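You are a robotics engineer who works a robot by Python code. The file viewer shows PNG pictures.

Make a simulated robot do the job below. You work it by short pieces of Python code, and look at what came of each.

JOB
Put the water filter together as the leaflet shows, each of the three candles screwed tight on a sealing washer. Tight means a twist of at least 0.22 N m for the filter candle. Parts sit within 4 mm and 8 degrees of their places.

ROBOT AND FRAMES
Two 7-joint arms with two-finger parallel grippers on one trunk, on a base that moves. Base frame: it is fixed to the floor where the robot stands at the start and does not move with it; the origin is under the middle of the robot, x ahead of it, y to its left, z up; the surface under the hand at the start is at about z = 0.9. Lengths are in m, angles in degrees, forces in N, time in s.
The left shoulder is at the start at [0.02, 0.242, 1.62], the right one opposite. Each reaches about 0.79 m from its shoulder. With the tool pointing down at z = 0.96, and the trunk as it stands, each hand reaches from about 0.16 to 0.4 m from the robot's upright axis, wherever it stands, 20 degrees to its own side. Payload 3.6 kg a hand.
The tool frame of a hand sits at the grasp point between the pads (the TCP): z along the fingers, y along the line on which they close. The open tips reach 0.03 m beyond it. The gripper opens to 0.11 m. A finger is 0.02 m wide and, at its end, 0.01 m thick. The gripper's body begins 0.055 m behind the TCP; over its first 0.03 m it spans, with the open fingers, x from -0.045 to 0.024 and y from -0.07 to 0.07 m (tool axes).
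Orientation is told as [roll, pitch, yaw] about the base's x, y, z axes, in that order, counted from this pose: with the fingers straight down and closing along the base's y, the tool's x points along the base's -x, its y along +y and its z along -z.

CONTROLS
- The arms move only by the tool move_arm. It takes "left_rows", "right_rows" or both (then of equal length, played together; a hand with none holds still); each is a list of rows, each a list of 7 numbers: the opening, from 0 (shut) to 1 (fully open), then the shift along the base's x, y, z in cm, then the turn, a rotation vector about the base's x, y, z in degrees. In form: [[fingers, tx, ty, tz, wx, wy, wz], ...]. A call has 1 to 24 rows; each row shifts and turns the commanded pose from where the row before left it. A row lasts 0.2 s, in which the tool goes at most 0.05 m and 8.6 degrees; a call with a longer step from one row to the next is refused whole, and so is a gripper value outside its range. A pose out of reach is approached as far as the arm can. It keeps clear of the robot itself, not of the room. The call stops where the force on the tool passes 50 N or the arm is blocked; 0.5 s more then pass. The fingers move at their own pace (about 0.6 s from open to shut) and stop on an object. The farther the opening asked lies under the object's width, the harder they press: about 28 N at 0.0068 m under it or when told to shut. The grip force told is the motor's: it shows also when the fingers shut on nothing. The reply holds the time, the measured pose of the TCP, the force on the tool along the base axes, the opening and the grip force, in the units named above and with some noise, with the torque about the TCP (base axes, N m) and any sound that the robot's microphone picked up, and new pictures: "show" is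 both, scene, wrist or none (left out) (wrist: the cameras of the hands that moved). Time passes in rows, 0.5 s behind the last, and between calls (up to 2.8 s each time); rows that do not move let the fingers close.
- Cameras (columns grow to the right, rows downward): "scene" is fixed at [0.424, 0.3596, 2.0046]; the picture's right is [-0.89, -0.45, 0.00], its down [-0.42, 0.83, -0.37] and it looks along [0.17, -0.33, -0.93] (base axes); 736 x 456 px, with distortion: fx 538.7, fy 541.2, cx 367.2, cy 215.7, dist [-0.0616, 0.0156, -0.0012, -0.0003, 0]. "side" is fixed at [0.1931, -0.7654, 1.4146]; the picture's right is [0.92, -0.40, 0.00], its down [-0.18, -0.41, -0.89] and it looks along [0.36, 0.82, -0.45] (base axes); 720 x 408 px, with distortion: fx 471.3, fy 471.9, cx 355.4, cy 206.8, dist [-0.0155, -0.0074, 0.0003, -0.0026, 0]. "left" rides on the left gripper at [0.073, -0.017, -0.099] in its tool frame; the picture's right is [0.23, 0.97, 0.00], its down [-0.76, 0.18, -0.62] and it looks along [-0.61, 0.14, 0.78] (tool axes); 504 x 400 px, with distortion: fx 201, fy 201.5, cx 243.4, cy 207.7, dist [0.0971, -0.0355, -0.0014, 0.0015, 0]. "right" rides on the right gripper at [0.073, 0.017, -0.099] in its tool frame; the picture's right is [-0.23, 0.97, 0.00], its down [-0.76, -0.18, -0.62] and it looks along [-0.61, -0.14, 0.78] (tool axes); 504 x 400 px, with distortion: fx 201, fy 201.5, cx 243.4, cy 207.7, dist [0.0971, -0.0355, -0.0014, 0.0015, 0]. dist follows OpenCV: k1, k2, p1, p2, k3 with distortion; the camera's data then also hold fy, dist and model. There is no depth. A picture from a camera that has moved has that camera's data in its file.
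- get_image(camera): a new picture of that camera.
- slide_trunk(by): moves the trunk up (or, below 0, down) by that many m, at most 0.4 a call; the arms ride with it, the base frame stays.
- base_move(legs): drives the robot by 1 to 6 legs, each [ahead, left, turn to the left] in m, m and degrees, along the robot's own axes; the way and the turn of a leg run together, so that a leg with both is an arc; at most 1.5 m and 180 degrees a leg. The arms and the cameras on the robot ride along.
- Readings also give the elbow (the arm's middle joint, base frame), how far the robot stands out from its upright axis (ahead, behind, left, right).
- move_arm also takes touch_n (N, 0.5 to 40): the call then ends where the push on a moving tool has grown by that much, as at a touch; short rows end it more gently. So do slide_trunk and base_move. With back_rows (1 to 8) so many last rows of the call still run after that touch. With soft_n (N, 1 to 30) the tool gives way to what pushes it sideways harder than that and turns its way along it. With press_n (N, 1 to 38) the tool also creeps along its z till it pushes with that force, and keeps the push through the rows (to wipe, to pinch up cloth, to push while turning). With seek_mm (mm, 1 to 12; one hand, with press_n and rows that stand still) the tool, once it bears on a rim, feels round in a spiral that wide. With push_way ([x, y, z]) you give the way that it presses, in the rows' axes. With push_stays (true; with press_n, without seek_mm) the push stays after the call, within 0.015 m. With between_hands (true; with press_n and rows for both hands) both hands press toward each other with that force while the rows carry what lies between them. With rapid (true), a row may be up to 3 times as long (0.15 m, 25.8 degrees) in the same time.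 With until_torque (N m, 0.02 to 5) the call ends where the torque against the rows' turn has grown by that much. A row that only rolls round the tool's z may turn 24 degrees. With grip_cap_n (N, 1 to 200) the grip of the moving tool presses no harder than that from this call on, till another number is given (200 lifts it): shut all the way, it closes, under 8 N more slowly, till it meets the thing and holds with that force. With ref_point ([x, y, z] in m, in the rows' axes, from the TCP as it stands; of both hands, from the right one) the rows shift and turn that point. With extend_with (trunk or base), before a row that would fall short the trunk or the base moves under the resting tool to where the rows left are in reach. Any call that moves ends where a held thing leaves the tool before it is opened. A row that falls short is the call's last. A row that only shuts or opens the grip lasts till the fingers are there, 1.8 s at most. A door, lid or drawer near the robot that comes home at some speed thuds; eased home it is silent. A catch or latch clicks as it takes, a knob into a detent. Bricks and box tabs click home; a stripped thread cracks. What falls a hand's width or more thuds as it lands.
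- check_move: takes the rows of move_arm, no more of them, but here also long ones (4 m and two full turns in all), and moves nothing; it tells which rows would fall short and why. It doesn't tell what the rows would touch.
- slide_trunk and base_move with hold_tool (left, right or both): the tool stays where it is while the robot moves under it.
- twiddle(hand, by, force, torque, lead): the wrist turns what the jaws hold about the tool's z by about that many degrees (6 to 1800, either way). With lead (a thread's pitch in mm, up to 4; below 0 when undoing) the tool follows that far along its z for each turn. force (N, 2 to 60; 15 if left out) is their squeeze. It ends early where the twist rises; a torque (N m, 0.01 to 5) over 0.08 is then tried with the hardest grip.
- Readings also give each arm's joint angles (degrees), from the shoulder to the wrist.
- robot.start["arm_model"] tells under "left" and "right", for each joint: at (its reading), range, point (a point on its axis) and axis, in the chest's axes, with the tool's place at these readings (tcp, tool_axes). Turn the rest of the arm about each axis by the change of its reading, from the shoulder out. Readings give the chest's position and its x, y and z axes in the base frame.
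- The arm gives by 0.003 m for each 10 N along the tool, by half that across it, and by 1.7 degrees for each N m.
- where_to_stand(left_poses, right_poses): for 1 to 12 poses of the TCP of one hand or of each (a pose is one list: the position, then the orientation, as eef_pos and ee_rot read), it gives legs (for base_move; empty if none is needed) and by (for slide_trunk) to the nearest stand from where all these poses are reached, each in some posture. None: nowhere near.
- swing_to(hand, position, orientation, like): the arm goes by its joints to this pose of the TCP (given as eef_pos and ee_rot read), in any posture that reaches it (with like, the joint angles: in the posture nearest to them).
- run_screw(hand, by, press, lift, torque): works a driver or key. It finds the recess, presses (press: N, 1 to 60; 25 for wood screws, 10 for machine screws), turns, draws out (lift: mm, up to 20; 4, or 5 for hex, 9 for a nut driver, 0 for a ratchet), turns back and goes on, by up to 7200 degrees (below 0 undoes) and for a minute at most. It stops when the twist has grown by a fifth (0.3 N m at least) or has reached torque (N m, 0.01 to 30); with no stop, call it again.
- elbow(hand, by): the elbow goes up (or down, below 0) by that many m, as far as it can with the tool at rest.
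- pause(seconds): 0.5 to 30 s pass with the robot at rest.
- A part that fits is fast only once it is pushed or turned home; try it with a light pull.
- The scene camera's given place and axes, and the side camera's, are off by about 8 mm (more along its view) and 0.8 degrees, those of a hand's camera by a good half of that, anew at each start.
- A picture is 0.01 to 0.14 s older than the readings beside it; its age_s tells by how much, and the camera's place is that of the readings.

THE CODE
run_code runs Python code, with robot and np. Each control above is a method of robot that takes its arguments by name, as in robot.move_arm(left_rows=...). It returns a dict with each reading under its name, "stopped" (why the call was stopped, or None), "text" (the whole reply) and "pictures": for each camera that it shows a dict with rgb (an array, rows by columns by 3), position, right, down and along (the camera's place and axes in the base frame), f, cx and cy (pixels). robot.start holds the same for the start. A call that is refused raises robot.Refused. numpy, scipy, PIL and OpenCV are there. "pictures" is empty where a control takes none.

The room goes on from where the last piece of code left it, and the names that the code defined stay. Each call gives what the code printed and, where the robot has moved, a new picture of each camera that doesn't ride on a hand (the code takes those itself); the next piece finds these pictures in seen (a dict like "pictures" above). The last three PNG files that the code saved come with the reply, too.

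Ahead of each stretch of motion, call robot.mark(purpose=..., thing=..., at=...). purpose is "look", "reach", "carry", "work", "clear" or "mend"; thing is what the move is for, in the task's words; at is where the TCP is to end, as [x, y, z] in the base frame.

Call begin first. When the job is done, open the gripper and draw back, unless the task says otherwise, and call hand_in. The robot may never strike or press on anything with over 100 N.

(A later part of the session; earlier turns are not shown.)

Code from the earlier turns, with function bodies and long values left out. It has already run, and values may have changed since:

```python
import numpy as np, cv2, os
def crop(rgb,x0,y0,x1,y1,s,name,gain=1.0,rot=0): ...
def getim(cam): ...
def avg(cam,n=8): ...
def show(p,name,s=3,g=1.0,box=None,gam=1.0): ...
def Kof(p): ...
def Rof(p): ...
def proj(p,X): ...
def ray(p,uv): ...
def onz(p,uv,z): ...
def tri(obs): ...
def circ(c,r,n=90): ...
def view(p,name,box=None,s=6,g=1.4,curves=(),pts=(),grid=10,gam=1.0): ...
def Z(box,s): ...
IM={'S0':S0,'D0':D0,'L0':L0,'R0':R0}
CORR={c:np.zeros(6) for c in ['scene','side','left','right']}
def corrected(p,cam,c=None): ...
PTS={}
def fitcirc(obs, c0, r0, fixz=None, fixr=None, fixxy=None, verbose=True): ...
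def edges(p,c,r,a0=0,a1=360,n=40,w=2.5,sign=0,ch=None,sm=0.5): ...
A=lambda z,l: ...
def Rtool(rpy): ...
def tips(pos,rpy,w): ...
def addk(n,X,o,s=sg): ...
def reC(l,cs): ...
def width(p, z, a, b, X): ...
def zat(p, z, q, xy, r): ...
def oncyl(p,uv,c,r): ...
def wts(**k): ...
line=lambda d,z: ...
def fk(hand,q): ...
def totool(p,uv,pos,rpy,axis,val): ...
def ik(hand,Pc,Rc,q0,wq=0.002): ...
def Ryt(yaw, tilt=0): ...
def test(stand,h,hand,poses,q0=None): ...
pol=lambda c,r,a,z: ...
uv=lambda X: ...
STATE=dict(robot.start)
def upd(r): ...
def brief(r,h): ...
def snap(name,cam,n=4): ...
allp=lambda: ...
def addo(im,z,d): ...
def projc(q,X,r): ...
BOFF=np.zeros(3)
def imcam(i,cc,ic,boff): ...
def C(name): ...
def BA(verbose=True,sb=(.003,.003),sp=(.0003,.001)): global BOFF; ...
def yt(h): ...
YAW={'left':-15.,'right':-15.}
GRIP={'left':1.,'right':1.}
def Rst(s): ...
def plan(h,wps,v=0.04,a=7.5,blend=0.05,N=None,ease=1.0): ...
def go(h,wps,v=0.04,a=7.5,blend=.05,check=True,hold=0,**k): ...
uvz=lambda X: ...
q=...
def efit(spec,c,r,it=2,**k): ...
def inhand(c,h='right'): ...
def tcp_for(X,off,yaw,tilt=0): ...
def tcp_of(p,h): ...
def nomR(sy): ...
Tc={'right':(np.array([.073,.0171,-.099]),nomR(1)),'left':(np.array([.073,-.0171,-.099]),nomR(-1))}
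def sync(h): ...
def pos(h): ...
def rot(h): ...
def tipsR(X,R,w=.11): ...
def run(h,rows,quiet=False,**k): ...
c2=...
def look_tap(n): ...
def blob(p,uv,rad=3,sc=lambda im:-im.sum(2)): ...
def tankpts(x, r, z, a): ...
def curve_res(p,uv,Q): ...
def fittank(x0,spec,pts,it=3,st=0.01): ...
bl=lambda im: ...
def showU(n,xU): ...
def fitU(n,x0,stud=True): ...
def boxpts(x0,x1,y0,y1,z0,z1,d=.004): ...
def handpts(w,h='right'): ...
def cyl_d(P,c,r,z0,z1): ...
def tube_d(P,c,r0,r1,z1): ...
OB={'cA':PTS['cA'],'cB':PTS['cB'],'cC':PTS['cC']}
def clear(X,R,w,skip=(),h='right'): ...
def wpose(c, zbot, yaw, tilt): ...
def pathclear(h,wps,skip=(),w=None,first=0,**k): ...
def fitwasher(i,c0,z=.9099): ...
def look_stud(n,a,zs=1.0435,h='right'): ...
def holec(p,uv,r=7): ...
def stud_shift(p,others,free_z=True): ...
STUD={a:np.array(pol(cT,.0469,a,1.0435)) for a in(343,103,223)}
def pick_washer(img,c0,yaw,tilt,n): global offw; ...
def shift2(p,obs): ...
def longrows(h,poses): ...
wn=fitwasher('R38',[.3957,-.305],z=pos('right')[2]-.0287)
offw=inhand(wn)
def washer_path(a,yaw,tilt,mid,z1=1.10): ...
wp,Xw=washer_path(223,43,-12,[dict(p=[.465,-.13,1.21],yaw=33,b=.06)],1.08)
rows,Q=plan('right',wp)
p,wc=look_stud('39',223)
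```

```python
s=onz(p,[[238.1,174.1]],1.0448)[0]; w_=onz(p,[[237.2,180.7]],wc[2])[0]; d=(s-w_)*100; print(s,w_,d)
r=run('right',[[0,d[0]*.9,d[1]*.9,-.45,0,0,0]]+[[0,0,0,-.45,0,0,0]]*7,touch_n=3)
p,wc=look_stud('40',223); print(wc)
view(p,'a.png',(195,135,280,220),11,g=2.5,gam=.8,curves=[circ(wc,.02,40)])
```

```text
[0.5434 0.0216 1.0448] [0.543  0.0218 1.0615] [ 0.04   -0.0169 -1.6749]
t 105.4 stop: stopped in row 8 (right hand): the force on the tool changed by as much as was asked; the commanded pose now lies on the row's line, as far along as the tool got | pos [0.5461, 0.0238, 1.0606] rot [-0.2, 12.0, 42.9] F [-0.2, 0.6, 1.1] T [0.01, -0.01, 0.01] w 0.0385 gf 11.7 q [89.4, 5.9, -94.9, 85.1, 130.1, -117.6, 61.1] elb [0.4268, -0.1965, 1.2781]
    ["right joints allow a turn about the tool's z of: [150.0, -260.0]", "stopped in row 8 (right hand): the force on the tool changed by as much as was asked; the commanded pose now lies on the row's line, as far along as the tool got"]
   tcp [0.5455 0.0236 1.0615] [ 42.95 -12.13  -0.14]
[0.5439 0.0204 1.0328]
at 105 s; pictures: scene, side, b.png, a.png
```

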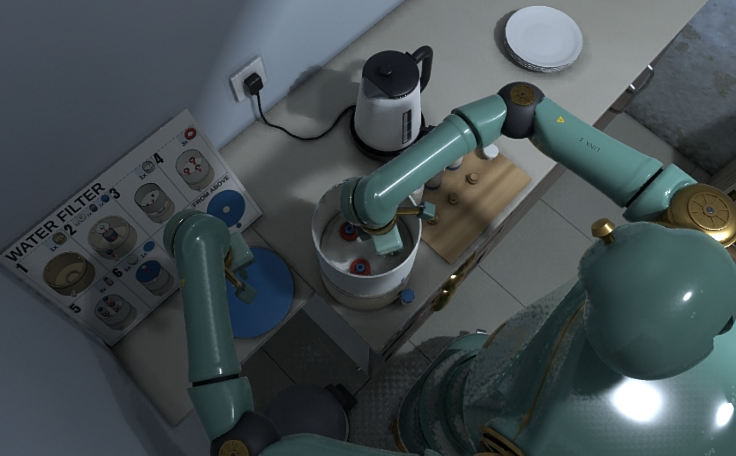

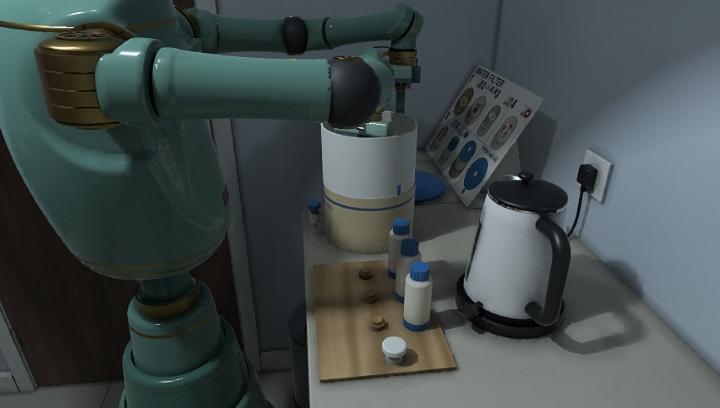

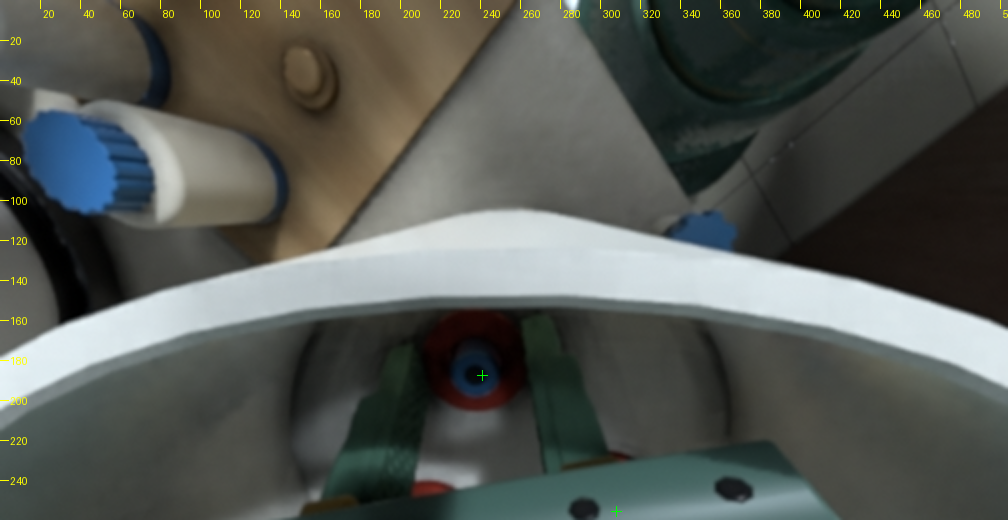

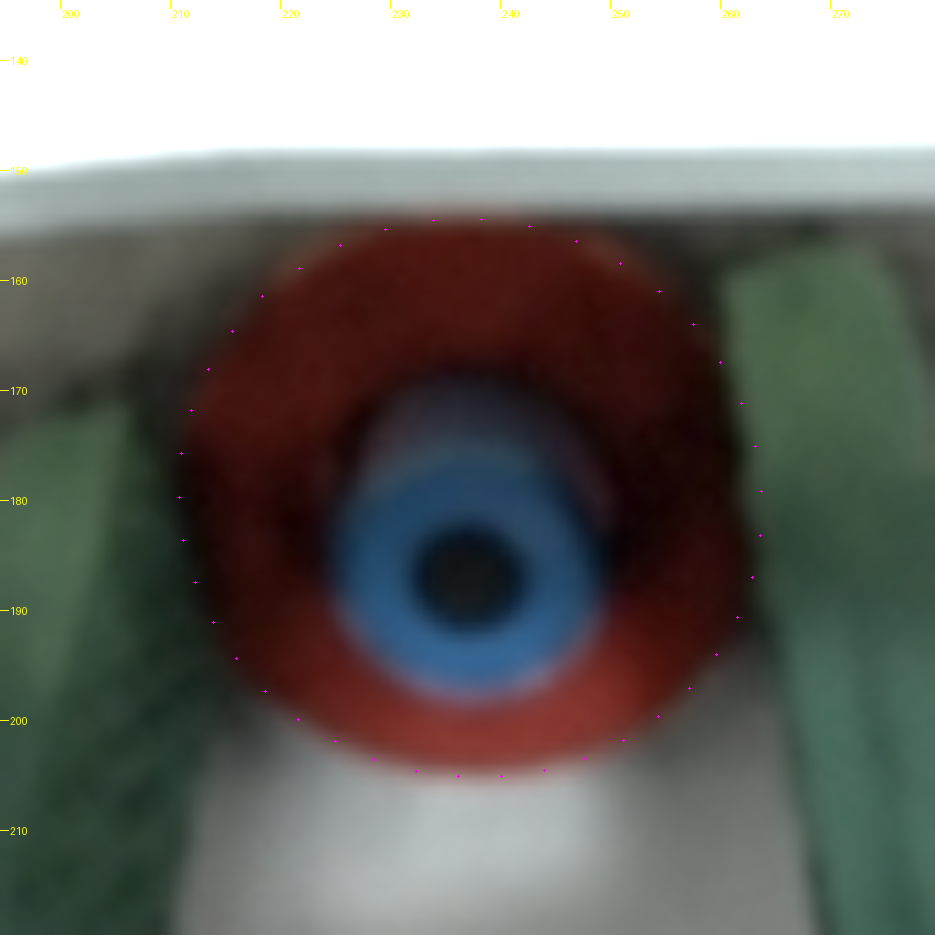

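```python
STUDT={343:np.array([.6225,.0412]),103:np.array([.568,.1004]),223:np.array([.5435,.022])}
robot.mark(purpose='clear',thing='sealing washer',at=[.545,.024,1.2])
r=run('right',[[.45,0,0,0,0,0,0]],quiet=True)
cA=PTS['cA']; p0=pos('right')
wp=[dict(p=[p0[0],p0[1],1.212],b=.03),dict(p=[cA[0],cA[1]-.003,1.2],yaw=100,tilt=0,g=.44,b=.04),dict(p=[cA[0],cA[1],1.062],yaw=110)]
if pathclear('right',wp,a=8)>5:
    robot.mark(purpose='reach',thing='filter candle',at=[float(cA[0]),float(cA[1]),1.031])
    r=go('right',wp,a=8,hold=1)
    snap('R41','right'); snap('S41','scene'); snap('D41','side')
    view(C('R41'),'a.png',(150,70,350,240),6,g=1.5,curves=[circ(cA,.0145,40),circ([*cA[:2],.9055],.0205,40)])
    view(C('S41'),'c.png',(300,165,430,320),6,g=1.3,pts=list(STUD.values()))
    view(C('D41'),'b.png',(360,160,470,340),6,g=1.5,pts=[PTS[k] for k in('cA','cB','cC')])
```

```text
rows 15 min clear [(14.9, 'body', 'tank', 0.0), (16.2, 'body', 'tank', 0.3), (20.6, 'fing', 'cA', 13.9)]
t 109.5 stop: None | pos [0.5601, -0.1252, 1.0649] rot [-0.1, -0.2, 110.0] F [0.2, -0.4, -0.6] T [0.0, 0.01, 0.02] w 0.0488 gf 0.0 q [64.9, 28.9, -61.1, 97.5, 116.3, -134.2, -16.5] elb [0.3369, -0.3012, 1.1852]
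    ["right joints allow a turn about the tool's z of: [200.0, -170.0]"]
   tcp [ 0.5586 -0.126   1.0662] [110.09   0.08  -0.12]
   err mm [1.  1.2 4.2] rows 16
at 110 s; pictures: scene, side, a.png, c.png, b.png
```

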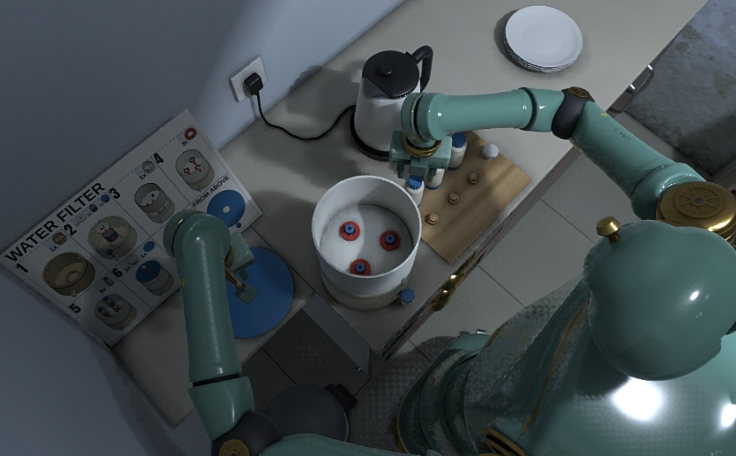

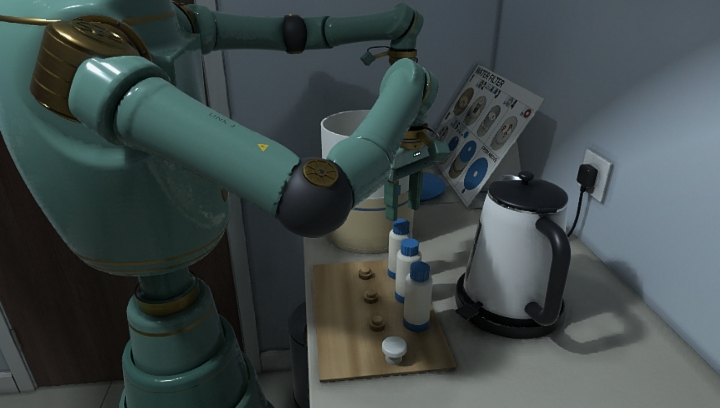

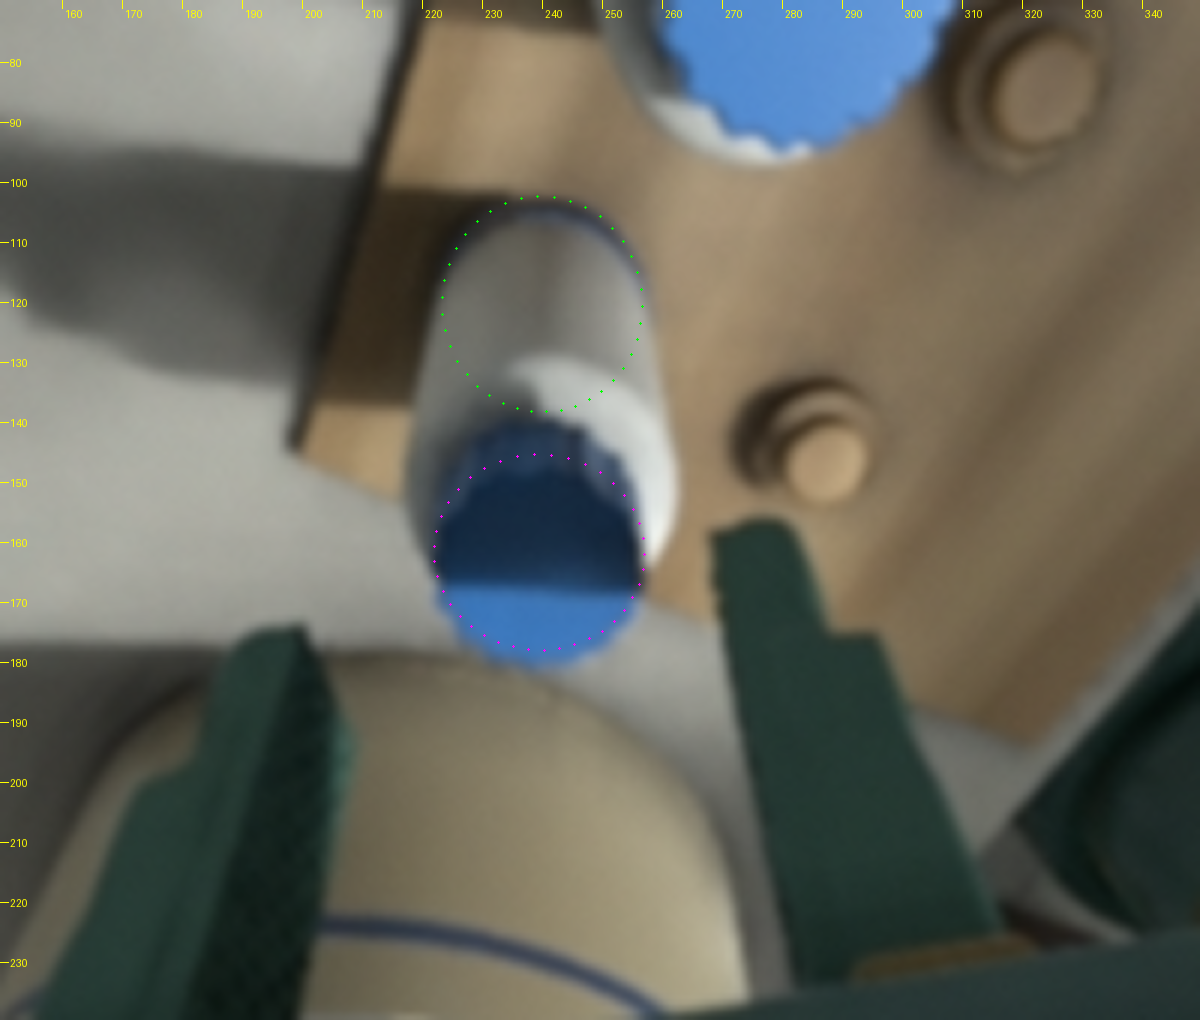

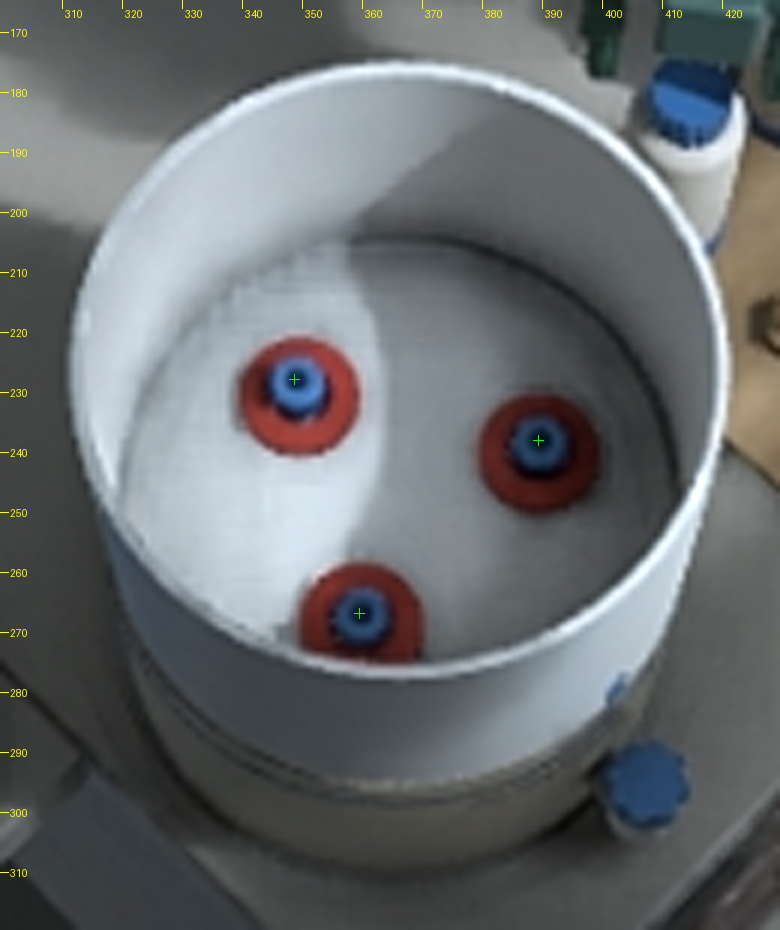

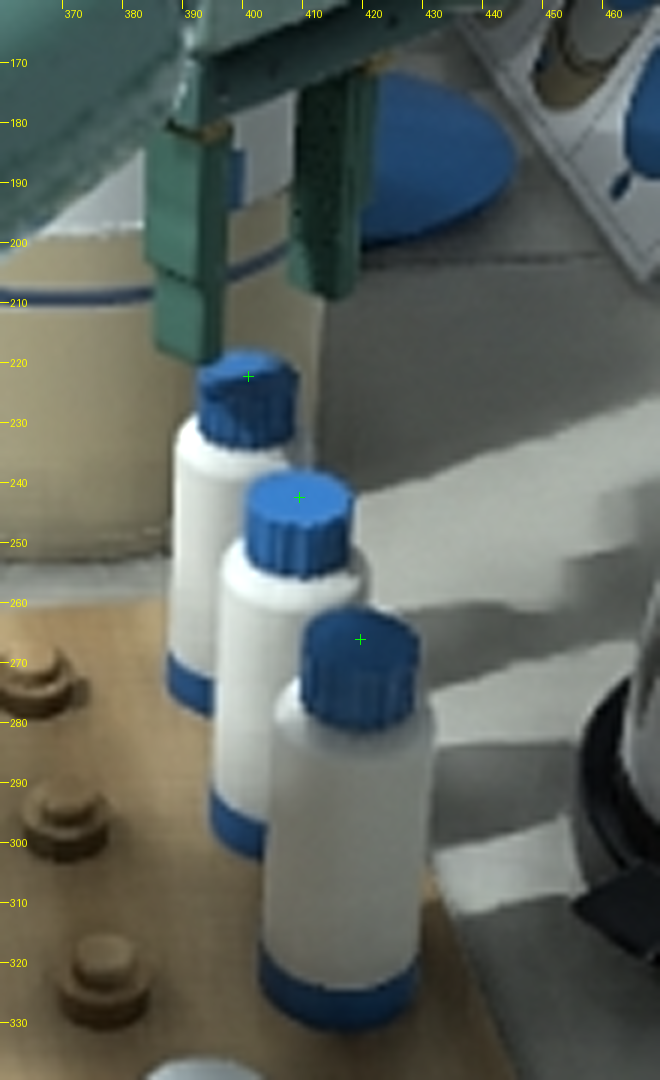

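```python
import inspect
print(pos('right'),yt('right'),YAW,GRIP)
print(STATE.keys() if hasattr(STATE,'keys') else STATE)
print(OB)
print(STUD,STUDT)
```

```text
[ 0.5586 -0.126   1.0662] (np.float64(110.08741120120094), np.float64(0.08499373707272635), np.float64(-0.12496840129023358)) {'left': -30, 'right': np.float64(110.08741120120094)} {'left': 0.33, 'right': 0.44}
dict_keys(['stopped', 'text', 'time_s', 'left_eef_pos', 'left_ee_rot', 'left_ft_force', 'left_wrist_torque', 'left_width', 'left_grip_force', 'left_joint angles', 'left_elbow', 'right_eef_pos', 'right_ee_rot', 'right_ft_force', 'right_wrist_torque', 'right_width', 'right_grip_force', 'right_joint angles', 'right_elbow', 'trunk travel left (down, up)', 'robot x, y, heading', 'stands out', 'chest position', 'chest axes', 'pictures', 'arm_model', 'right hand out of reach, approached as far as the arm can', "left joints allow a turn about the tool's z of", "right joints allow a turn about the tool's z of", 'left_mean force', 'right_mean force', 'stopped in row 8 (right hand)', 'stopped in row 6 (right hand)', 'the right tool went since the first touch', 'heard', 'stopped in row 3 (right hand)', 'stopped in row 7 (right hand)', 'stopped in row 4 (right hand)', 'stopped in row 5 (right hand)'])
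{'cA': array([ 0.5577, -0.1272,  1.0147]), 'cB': array([ 0.5376, -0.1943,  1.0148]), 'cC': array([ 0.5179, -0.261 ,  1.0147])}
{343: array([0.6219, 0.0417, 1.0435]), 103: array([0.5664, 0.1011, 1.0435]), 223: array([0.5427, 0.0234, 1.0435])} {343: array([0.6225, 0.0412]), 103: array([0.568 , 0.1004]), 223: array([0.5435, 0.022 ])}
at 110 s; pictures: none, as the robot has not moved
```

```python
print(STATE['text'])
p=snap('R42','right',4); view(p,'r42.png',s=2,g=1.2,grid=50)
p=snap('D42','side',3); view(p,'d42.png',s=2,g=1.2,grid=50)
p=snap('S42','scene',3); view(p,'s42.png',s=2,g=1.2,grid=50)
```

```text
time_s: 109.5
left_eef_pos: [0.7518, 0.2423, 1.1185]
left_ee_rot: [0.1, 0.1, -30.0]
left_ft_force: [-0.5, -0.6, -0.1]
left_wrist_torque: [-0.03, 0.0, 0.02]
left_width: 0.0358
left_grip_force: 0.1
left_joint angles: [83.3, 36.5, -72.9, 74.0, 121.1, -122.1, 62.8]
left_elbow: [0.5474, 0.4466, 1.274]
right_eef_pos: [0.5601, -0.1252, 1.0649]
right_ee_rot: [-0.1, -0.2, 110.0]
right_ft_force: [0.2, -0.4, -0.6]
right_wrist_torque: [0.0, 0.01, 0.02]
right_width: 0.0488
right_grip_force: 0.0
right_joint angles: [64.9, 28.9, -61.1, 97.5, 116.3, -134.2, -16.5]
right_elbow: [0.3369, -0.3012, 1.1852]
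right joints allow a turn about the tool's z of: [200.0, -170.0]
trunk travel left (down, up): [-0.425, 0.338]
robot x, y, heading: [0.1462, 0.1352, -15.1]
stands out: [0.608, 0.3, 0.478, 0.445]
chest position: [0.168, 0.1294, 1.3122]
chest axes: [[0.9633, -0.2619, -0.0592], [0.2623, 0.965, 0.0], [0.0571, -0.0155, 0.9982]]
at 110 s; pictures: r42.png, d42.png, s42.png
```

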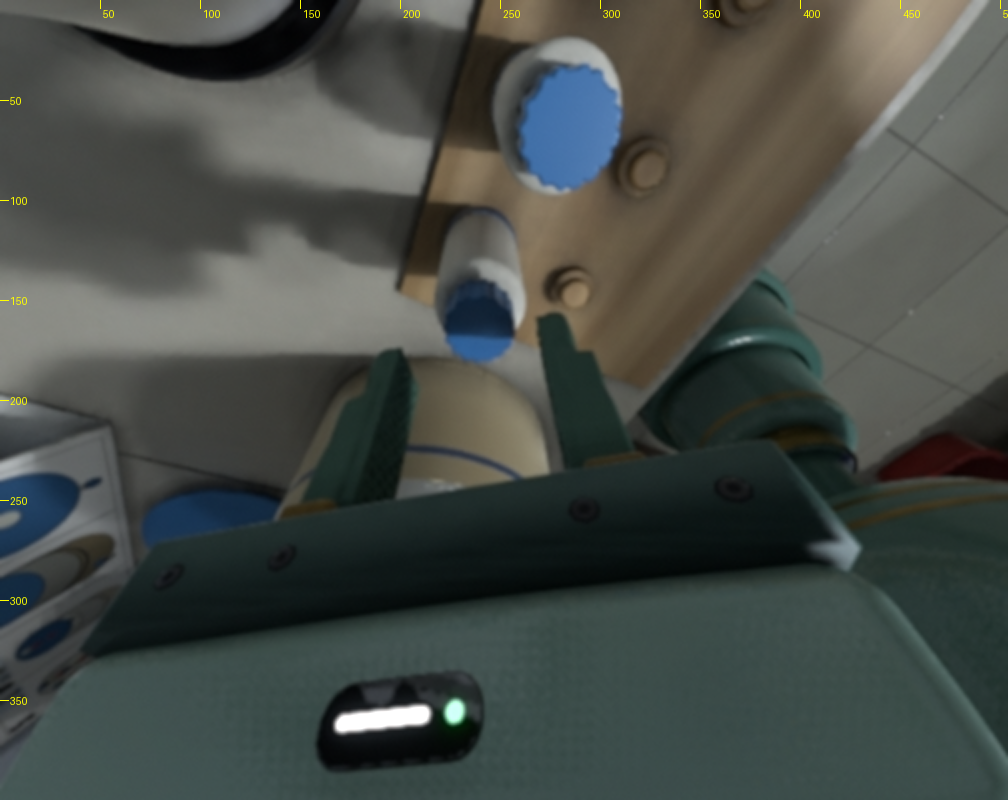

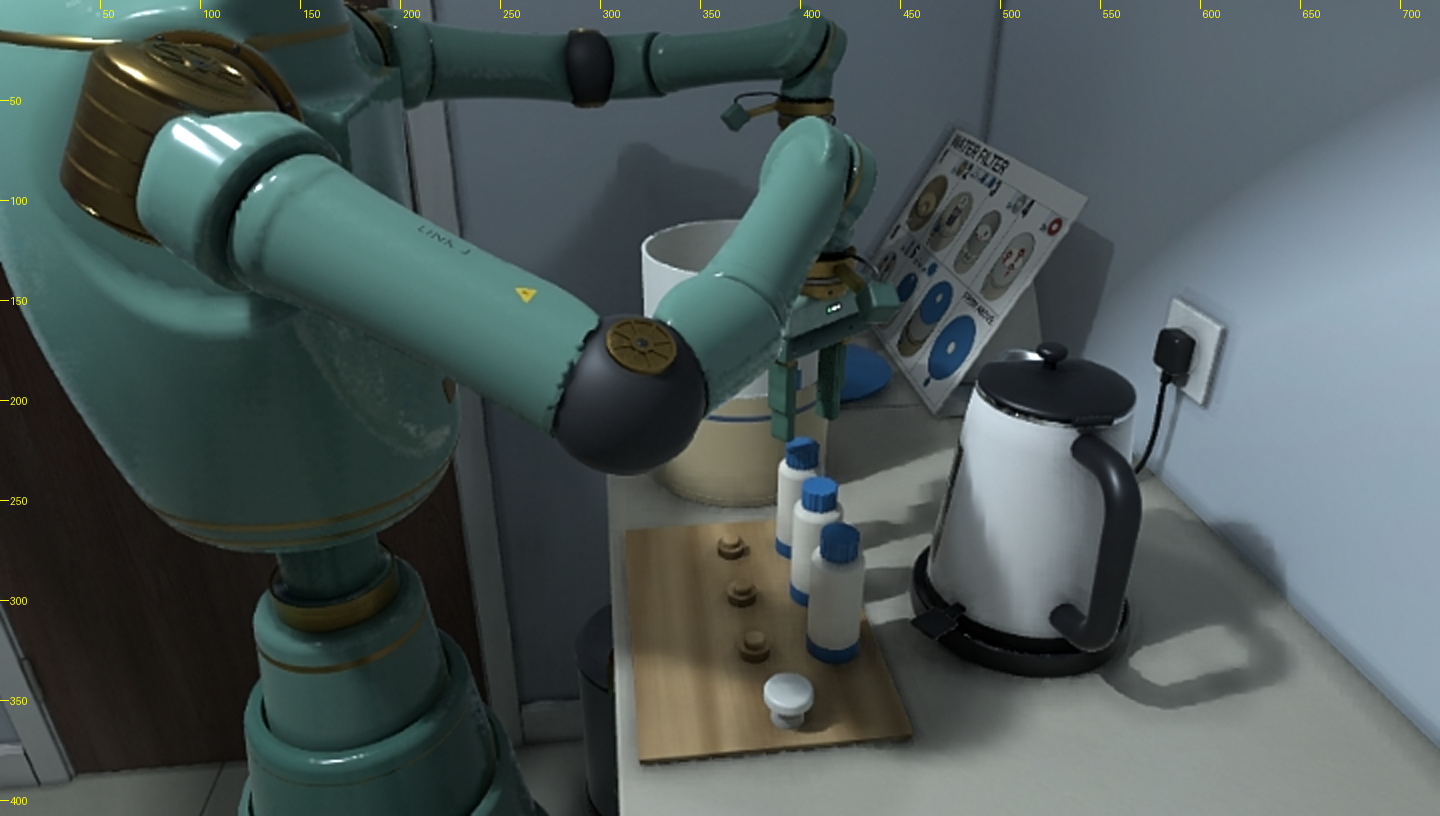

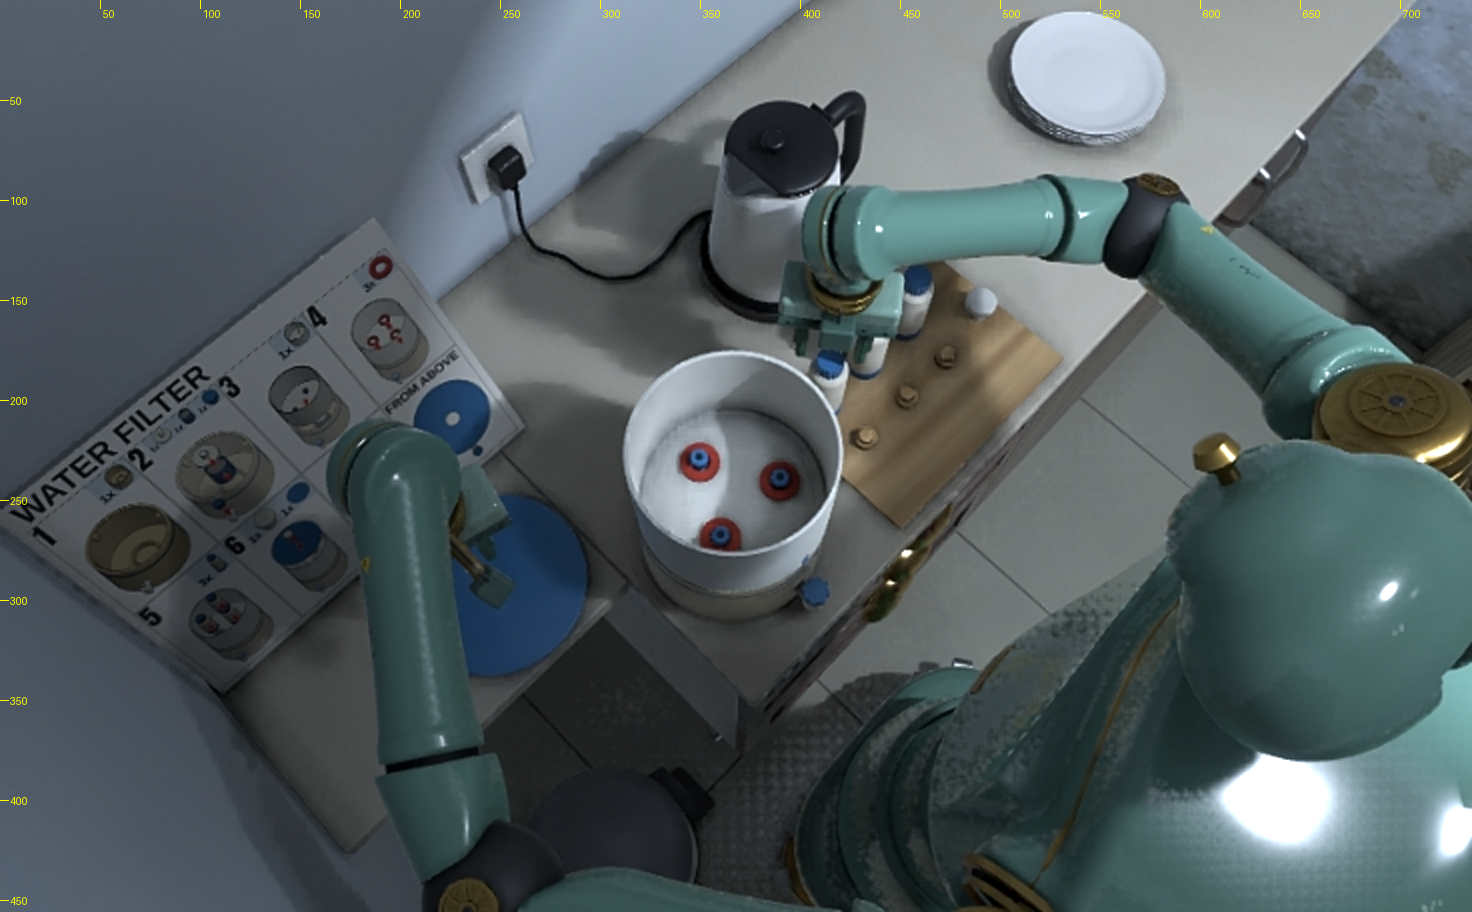

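```python
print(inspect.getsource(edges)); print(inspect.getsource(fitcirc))
p=C('R42'); print(IM['R42']['tcp'],IM['R42']['rpy'],pos('right'))
cA=PTS['cA'].copy(); print(cA)
view(p,'a.png',box=(205,90,285,195),s=10,g=2.0,gam=.7,curves=[circ(cA,.0145,40),circ(cA-[0,0,.0186],.0145,40),circ(cA-[0,0,.0206],.0205,40),circ(cA-[0,0,.11],.0205,40)])
view(p,'b.png',box=(205,90,285,195),s=10,g=2.0,gam=.7)
```

```text
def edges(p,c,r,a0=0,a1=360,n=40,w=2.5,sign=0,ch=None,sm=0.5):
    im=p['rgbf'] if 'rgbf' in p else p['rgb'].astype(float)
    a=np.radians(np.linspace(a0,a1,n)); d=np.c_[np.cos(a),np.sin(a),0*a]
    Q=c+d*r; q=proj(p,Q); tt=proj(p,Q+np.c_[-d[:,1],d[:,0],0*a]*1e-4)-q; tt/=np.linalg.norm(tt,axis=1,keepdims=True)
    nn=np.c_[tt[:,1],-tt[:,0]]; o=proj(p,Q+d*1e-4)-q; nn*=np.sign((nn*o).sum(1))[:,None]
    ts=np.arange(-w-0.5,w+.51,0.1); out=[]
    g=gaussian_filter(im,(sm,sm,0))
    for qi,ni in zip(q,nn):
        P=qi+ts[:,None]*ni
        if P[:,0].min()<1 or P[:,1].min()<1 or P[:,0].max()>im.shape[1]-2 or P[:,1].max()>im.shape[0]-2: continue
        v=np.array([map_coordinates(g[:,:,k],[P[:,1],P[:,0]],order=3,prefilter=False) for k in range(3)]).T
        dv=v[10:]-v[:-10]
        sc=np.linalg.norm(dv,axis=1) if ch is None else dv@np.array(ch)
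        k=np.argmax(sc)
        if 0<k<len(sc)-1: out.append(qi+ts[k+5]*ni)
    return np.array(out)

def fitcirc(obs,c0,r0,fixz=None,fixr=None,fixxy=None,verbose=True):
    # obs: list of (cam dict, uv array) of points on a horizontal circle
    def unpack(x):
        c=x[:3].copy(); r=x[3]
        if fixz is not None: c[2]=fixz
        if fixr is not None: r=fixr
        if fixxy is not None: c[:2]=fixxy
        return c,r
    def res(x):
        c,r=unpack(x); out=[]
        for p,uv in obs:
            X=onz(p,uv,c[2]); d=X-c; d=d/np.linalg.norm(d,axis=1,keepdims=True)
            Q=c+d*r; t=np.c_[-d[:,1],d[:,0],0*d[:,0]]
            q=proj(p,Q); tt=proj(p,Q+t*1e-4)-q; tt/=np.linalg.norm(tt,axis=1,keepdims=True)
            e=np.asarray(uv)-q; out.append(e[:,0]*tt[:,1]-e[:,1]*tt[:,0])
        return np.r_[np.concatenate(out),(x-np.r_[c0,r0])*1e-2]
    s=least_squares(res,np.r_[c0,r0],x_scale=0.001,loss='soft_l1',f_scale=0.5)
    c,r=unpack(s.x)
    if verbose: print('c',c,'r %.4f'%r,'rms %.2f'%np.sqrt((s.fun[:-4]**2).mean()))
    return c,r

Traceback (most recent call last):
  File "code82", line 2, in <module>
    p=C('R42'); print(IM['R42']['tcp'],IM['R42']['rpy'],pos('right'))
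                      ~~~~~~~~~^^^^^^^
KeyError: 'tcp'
at 110 s; pictures: none, as the robot has not moved
```

```python
p=C('R42'); print(tcp_of(IM['R42'],'right'))
cA=PTS['cA'].copy(); print(cA)
view(p,'a.png',box=(205,90,285,195),s=10,g=2.0,gam=.7,curves=[circ(cA,.0145,40),circ(cA-[0,0,.0186],.0145,40),circ(cA-[0,0,.0206],.0205,40),circ(cA-[0,0,.11],.0205,40)])
view(p,'b.png',box=(205,90,285,195),s=10,g=2.0,gam=.7)
```

```text
(array([ 0.5586, -0.126 ,  1.0662]), array([[ 0.3435, -0.9392,  0.0015],
       [-0.9392, -0.3434,  0.0021],
       [-0.0015, -0.0022, -1.    ]]))
[ 0.5577 -0.1272  1.0147]
at 110 s; pictures: a.png, b.png
```

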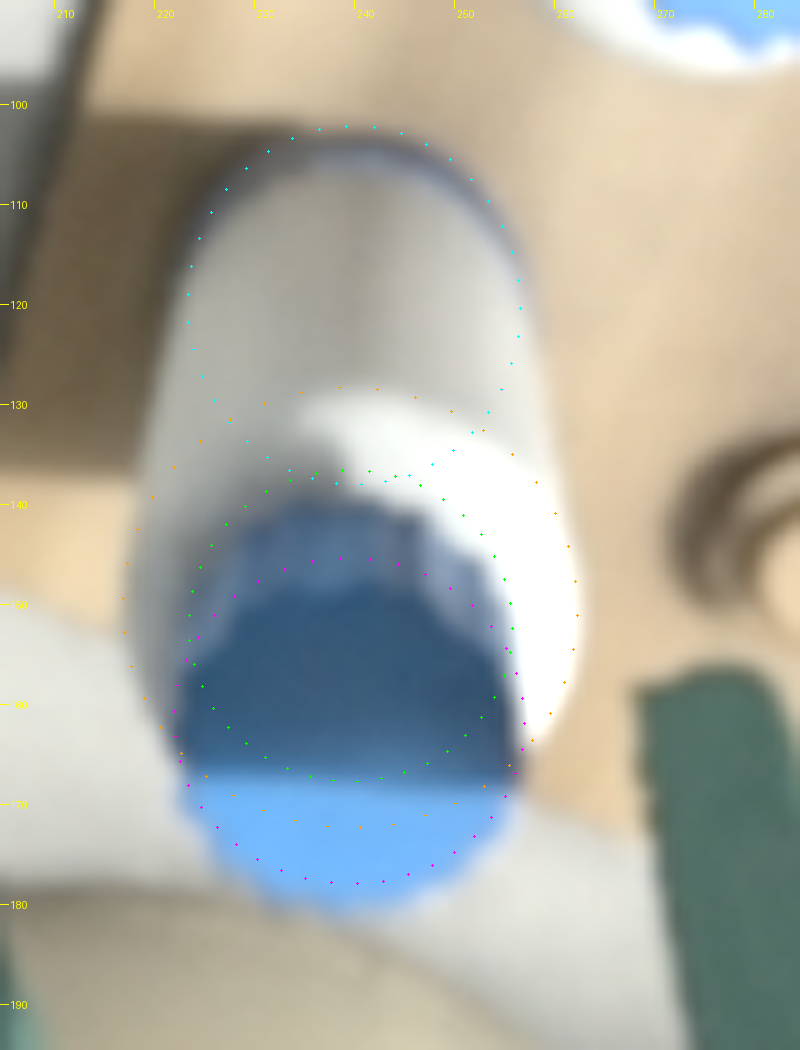

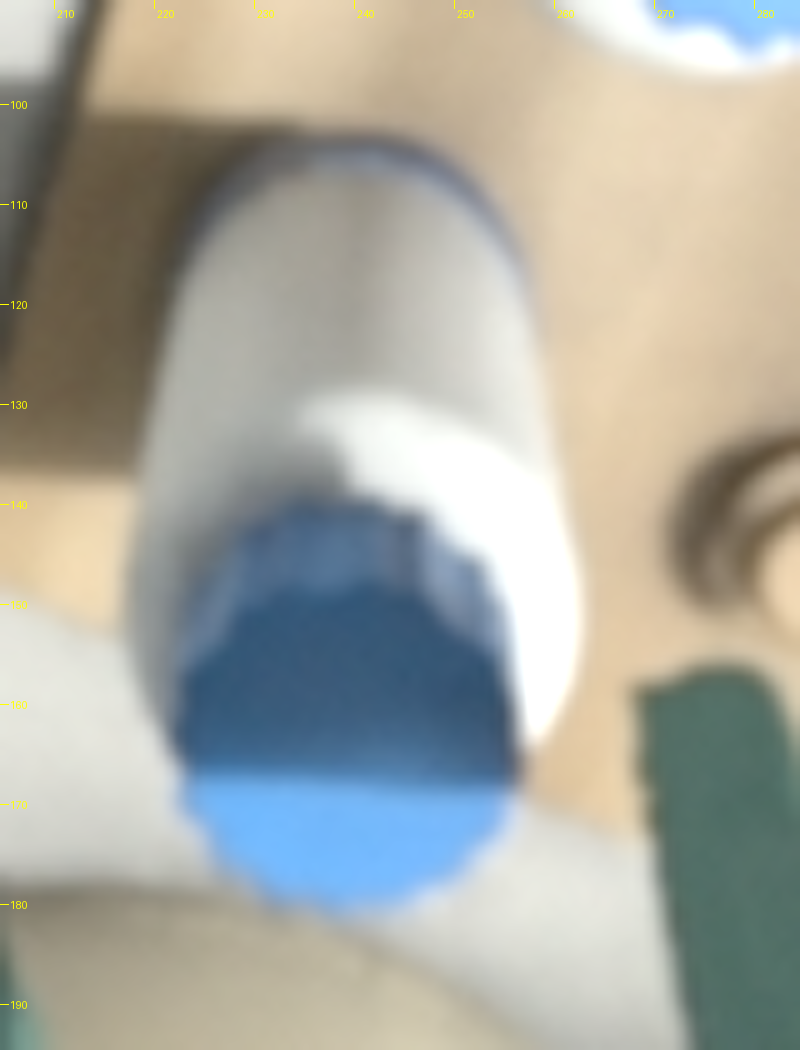

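```python
p=C('R42'); X,R=tcp_of(IM['R42'],'right')
for z in (1.0147,1.0155,1.0165,1.018):
    c=onz(p,np.array([[239.2,164.5]]),z)[0]; print(z,c,R.T@(c-X))
c,r,obs=efit([('R42',40,180,[-1,0,1])],cA+[0,.001,.001],.0143,fixz=1.0155)
c2,r2,obs2=efit([('R42',190,340,[-1,-1,-1])],cA-[0,0,.109],.0205,fixz=.906,fixr=.0205)
print(R.T@(c-X),R.T@(c2-X))
print(BOFF,CORR,Tc)
c=onz(p,np.array([[239.2,164.5]]),1.0165)[0]
view(p,'a.png',box=(205,90,285,195),s=10,g=2.0,gam=.7,curves=[circ(c,.0143,40),circ(c-[0,0,.0186],.0143,40),circ(c-[0,0,.0226],.0205,40),circ(c-[0,0,.111],.0205,40)])
q=C('D42'); view(q,'b.png',box=(370,160,450,345),s=6,g=1.6,curves=[circ(c,.0143,40),circ(c-[0,0,.0186],.0143,40),circ(c-[0,0,.0226],.0205,40),circ(c-[0,0,.111],.0205,40)],pts=[X+R@np.array([sx*.01,sy*.0244,.032]) for sx in(-1,1) for sy in(-1,1)])
```

```text
1.0147 [ 0.5577 -0.1254  1.0147] [-0.0007  0.0008  0.0515]
1.0155 [ 0.5578 -0.1259  1.0155] [-0.0003  0.0009  0.0507]
1.0165 [ 0.5578 -0.1264  1.0165] [0.0002 0.001  0.0497]
1.018 [ 0.5579 -0.1271  1.018 ] [0.0009 0.0012 0.0482]
Traceback (most recent call last):
  File "code84", line 4, in <module>
    c,r,obs=efit([('R42',40,180,[-1,0,1])],cA+[0,.001,.001],.0143,fixz=1.0155)
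            ~~~~^^^^^^^^^^^^^^^^^^^^^^^^^^^^^^^^^^^^^^^^^^^^^^^^^^^^^^^^^^^^^^
  File "code25", line 6, in efit
    c,r=fitcirc(obs,c,r,verbose=(j==it-1),**k)
        ~~~~~~~^^^^^^^^^^^^^^^^^^^^^^^^^^^^^^^
  File "code8", line 19, in fitcirc
    s=least_squares(res,np.r_[c0,r0],x_scale=0.001,loss='soft_l1',f_scale=0.5)
  File "code8", line 18, in res
    return np.r_[np.concatenate(out),(x-np.r_[c0,r0])*1e-2]
                 ~~~~~~~~~~~~~~^^^^^
ValueError: need at least one array to concatenate
at 110 s; pictures: none, as the robot has not moved
```

```python
print(BOFF,CORR)
c=onz(p,np.array([[239.2,164.5]]),1.0165)[0]
view(p,'a.png',box=(205,90,285,195),s=10,g=2.0,gam=.7,curves=[circ(c,.0143,40),circ(c-[0,0,.0186],.0143,40),circ(c-[0,0,.0226],.0205,40),circ(c-[0,0,.111],.0205,40)])
q=C('D42'); view(q,'b.png',box=(370,160,450,345),s=6,g=1.6,curves=[circ(c,.0143,40),circ(c-[0,0,.0186],.0143,40),circ(c-[0,0,.0226],.0205,40),circ(c-[0,0,.111],.0205,40)],pts=[X+R@np.array([sx*.01,sy*.0244,.032]) for sx in(-1,1) for sy in(-1,1)])
```

```text
[-0. -0. -0.] {'scene': array([ 0.0025, -0.0023, -0.016 , -0.0089, -0.0002,  0.0168]), 'side': array([ 0.0023, -0.0052, -0.0118,  0.0067,  0.0068, -0.0044]), 'left': array([ 0.0014,  0.0011,  0.009 , -0.0012,  0.0083, -0.0002]), 'right': array([ 0.0025, -0.0002, -0.0041,  0.0082, -0.0099, -0.0057])}
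at 110 s; pictures: a.png, b.png
```

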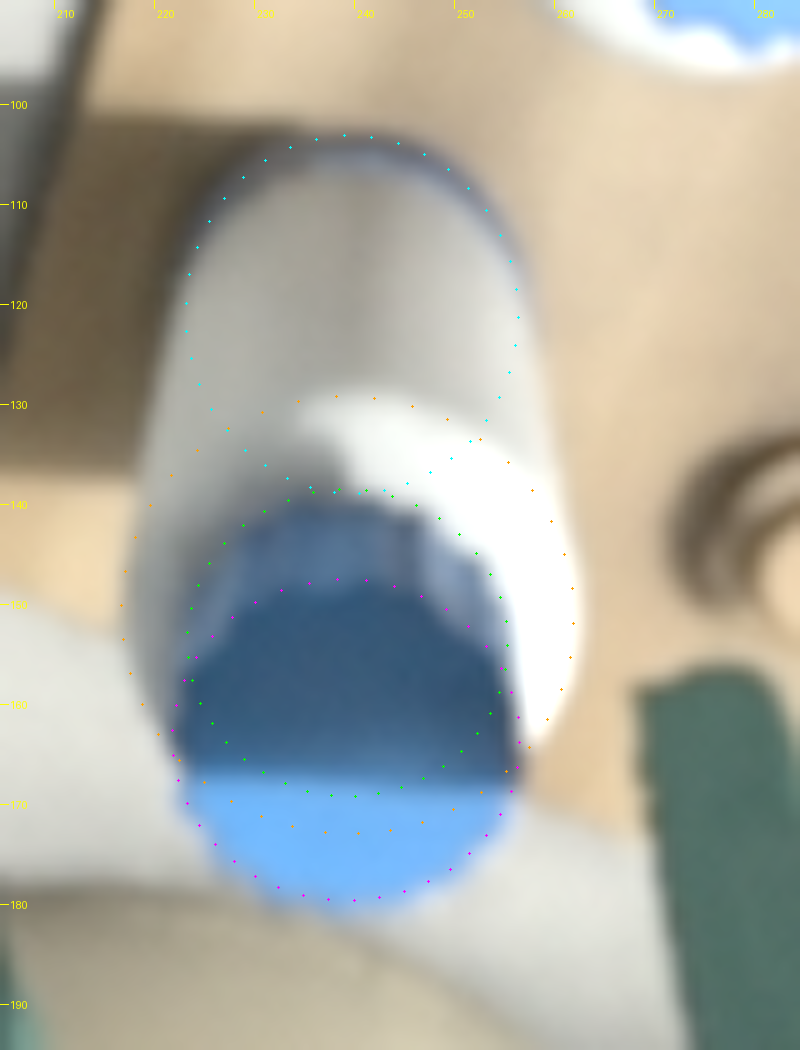

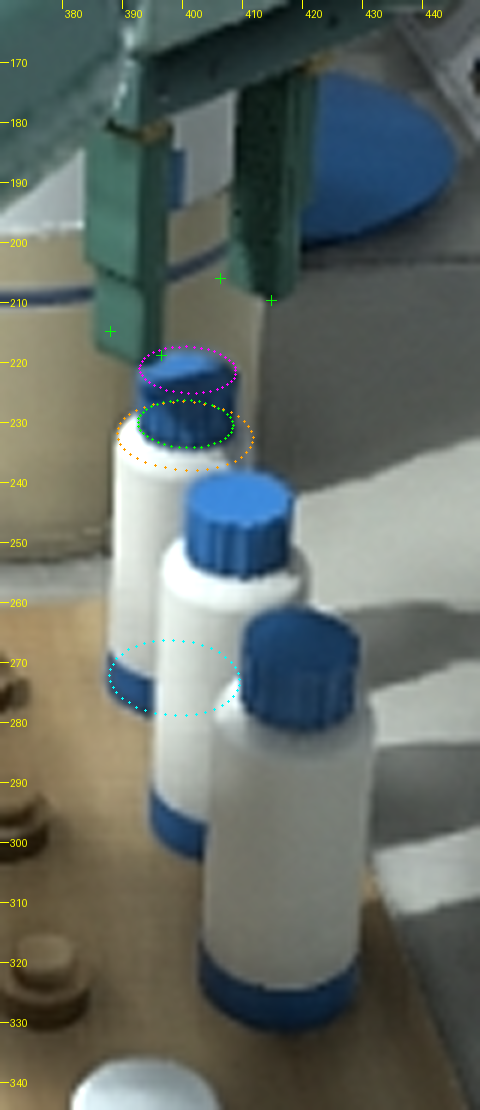

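```python
robot.mark(purpose='reach',thing='filter candle',at=[0.557,-0.1266,1.0315])
r=go('right',[dict(p=[0.5571,-0.1266,1.0318],yaw=110,tilt=0,g=.36)],v=.014)
p=snap('R43','right',3); X,R=tcp_of(IM['R43'],'right'); print(X)
c=np.array([.5578,-.1264,1.0165])
view(p,'a.png',box=(190,110,310,230),s=8,g=2.0,gam=.7,curves=[circ(c,.0143,40),circ(c-[0,0,.0186],.0143,40),circ(c-[0,0,.0226],.0205,40),circ(c-[0,0,.111],.0205,40)])
q=snap('D43','side',3); view(q,'b.png',box=(370,180,450,290),s=8,g=1.6)
```

```text
t 111.3 stop: None | pos [0.5574, -0.1272, 1.0293] rot [0.0, -0.3, 110.0] F [0.4, 0.0, -0.1] T [0.01, 0.0, 0.0] w 0.0397 gf 0.1 q [58.9, 28.0, -58.8, 96.3, 109.2, -132.2, -20.7] elb [0.3254, -0.2947, 1.1614]
    ["right joints allow a turn about the tool's z of: [200.0, -160.0]"]
   tcp [ 0.5571 -0.1277  1.0284] [110.12   0.17   0.14]
   err mm [ 0.  -1.1 -3.4] rows 4
[ 0.5571 -0.1277  1.0284]
at 111 s; pictures: scene, side, a.png, b.png
```

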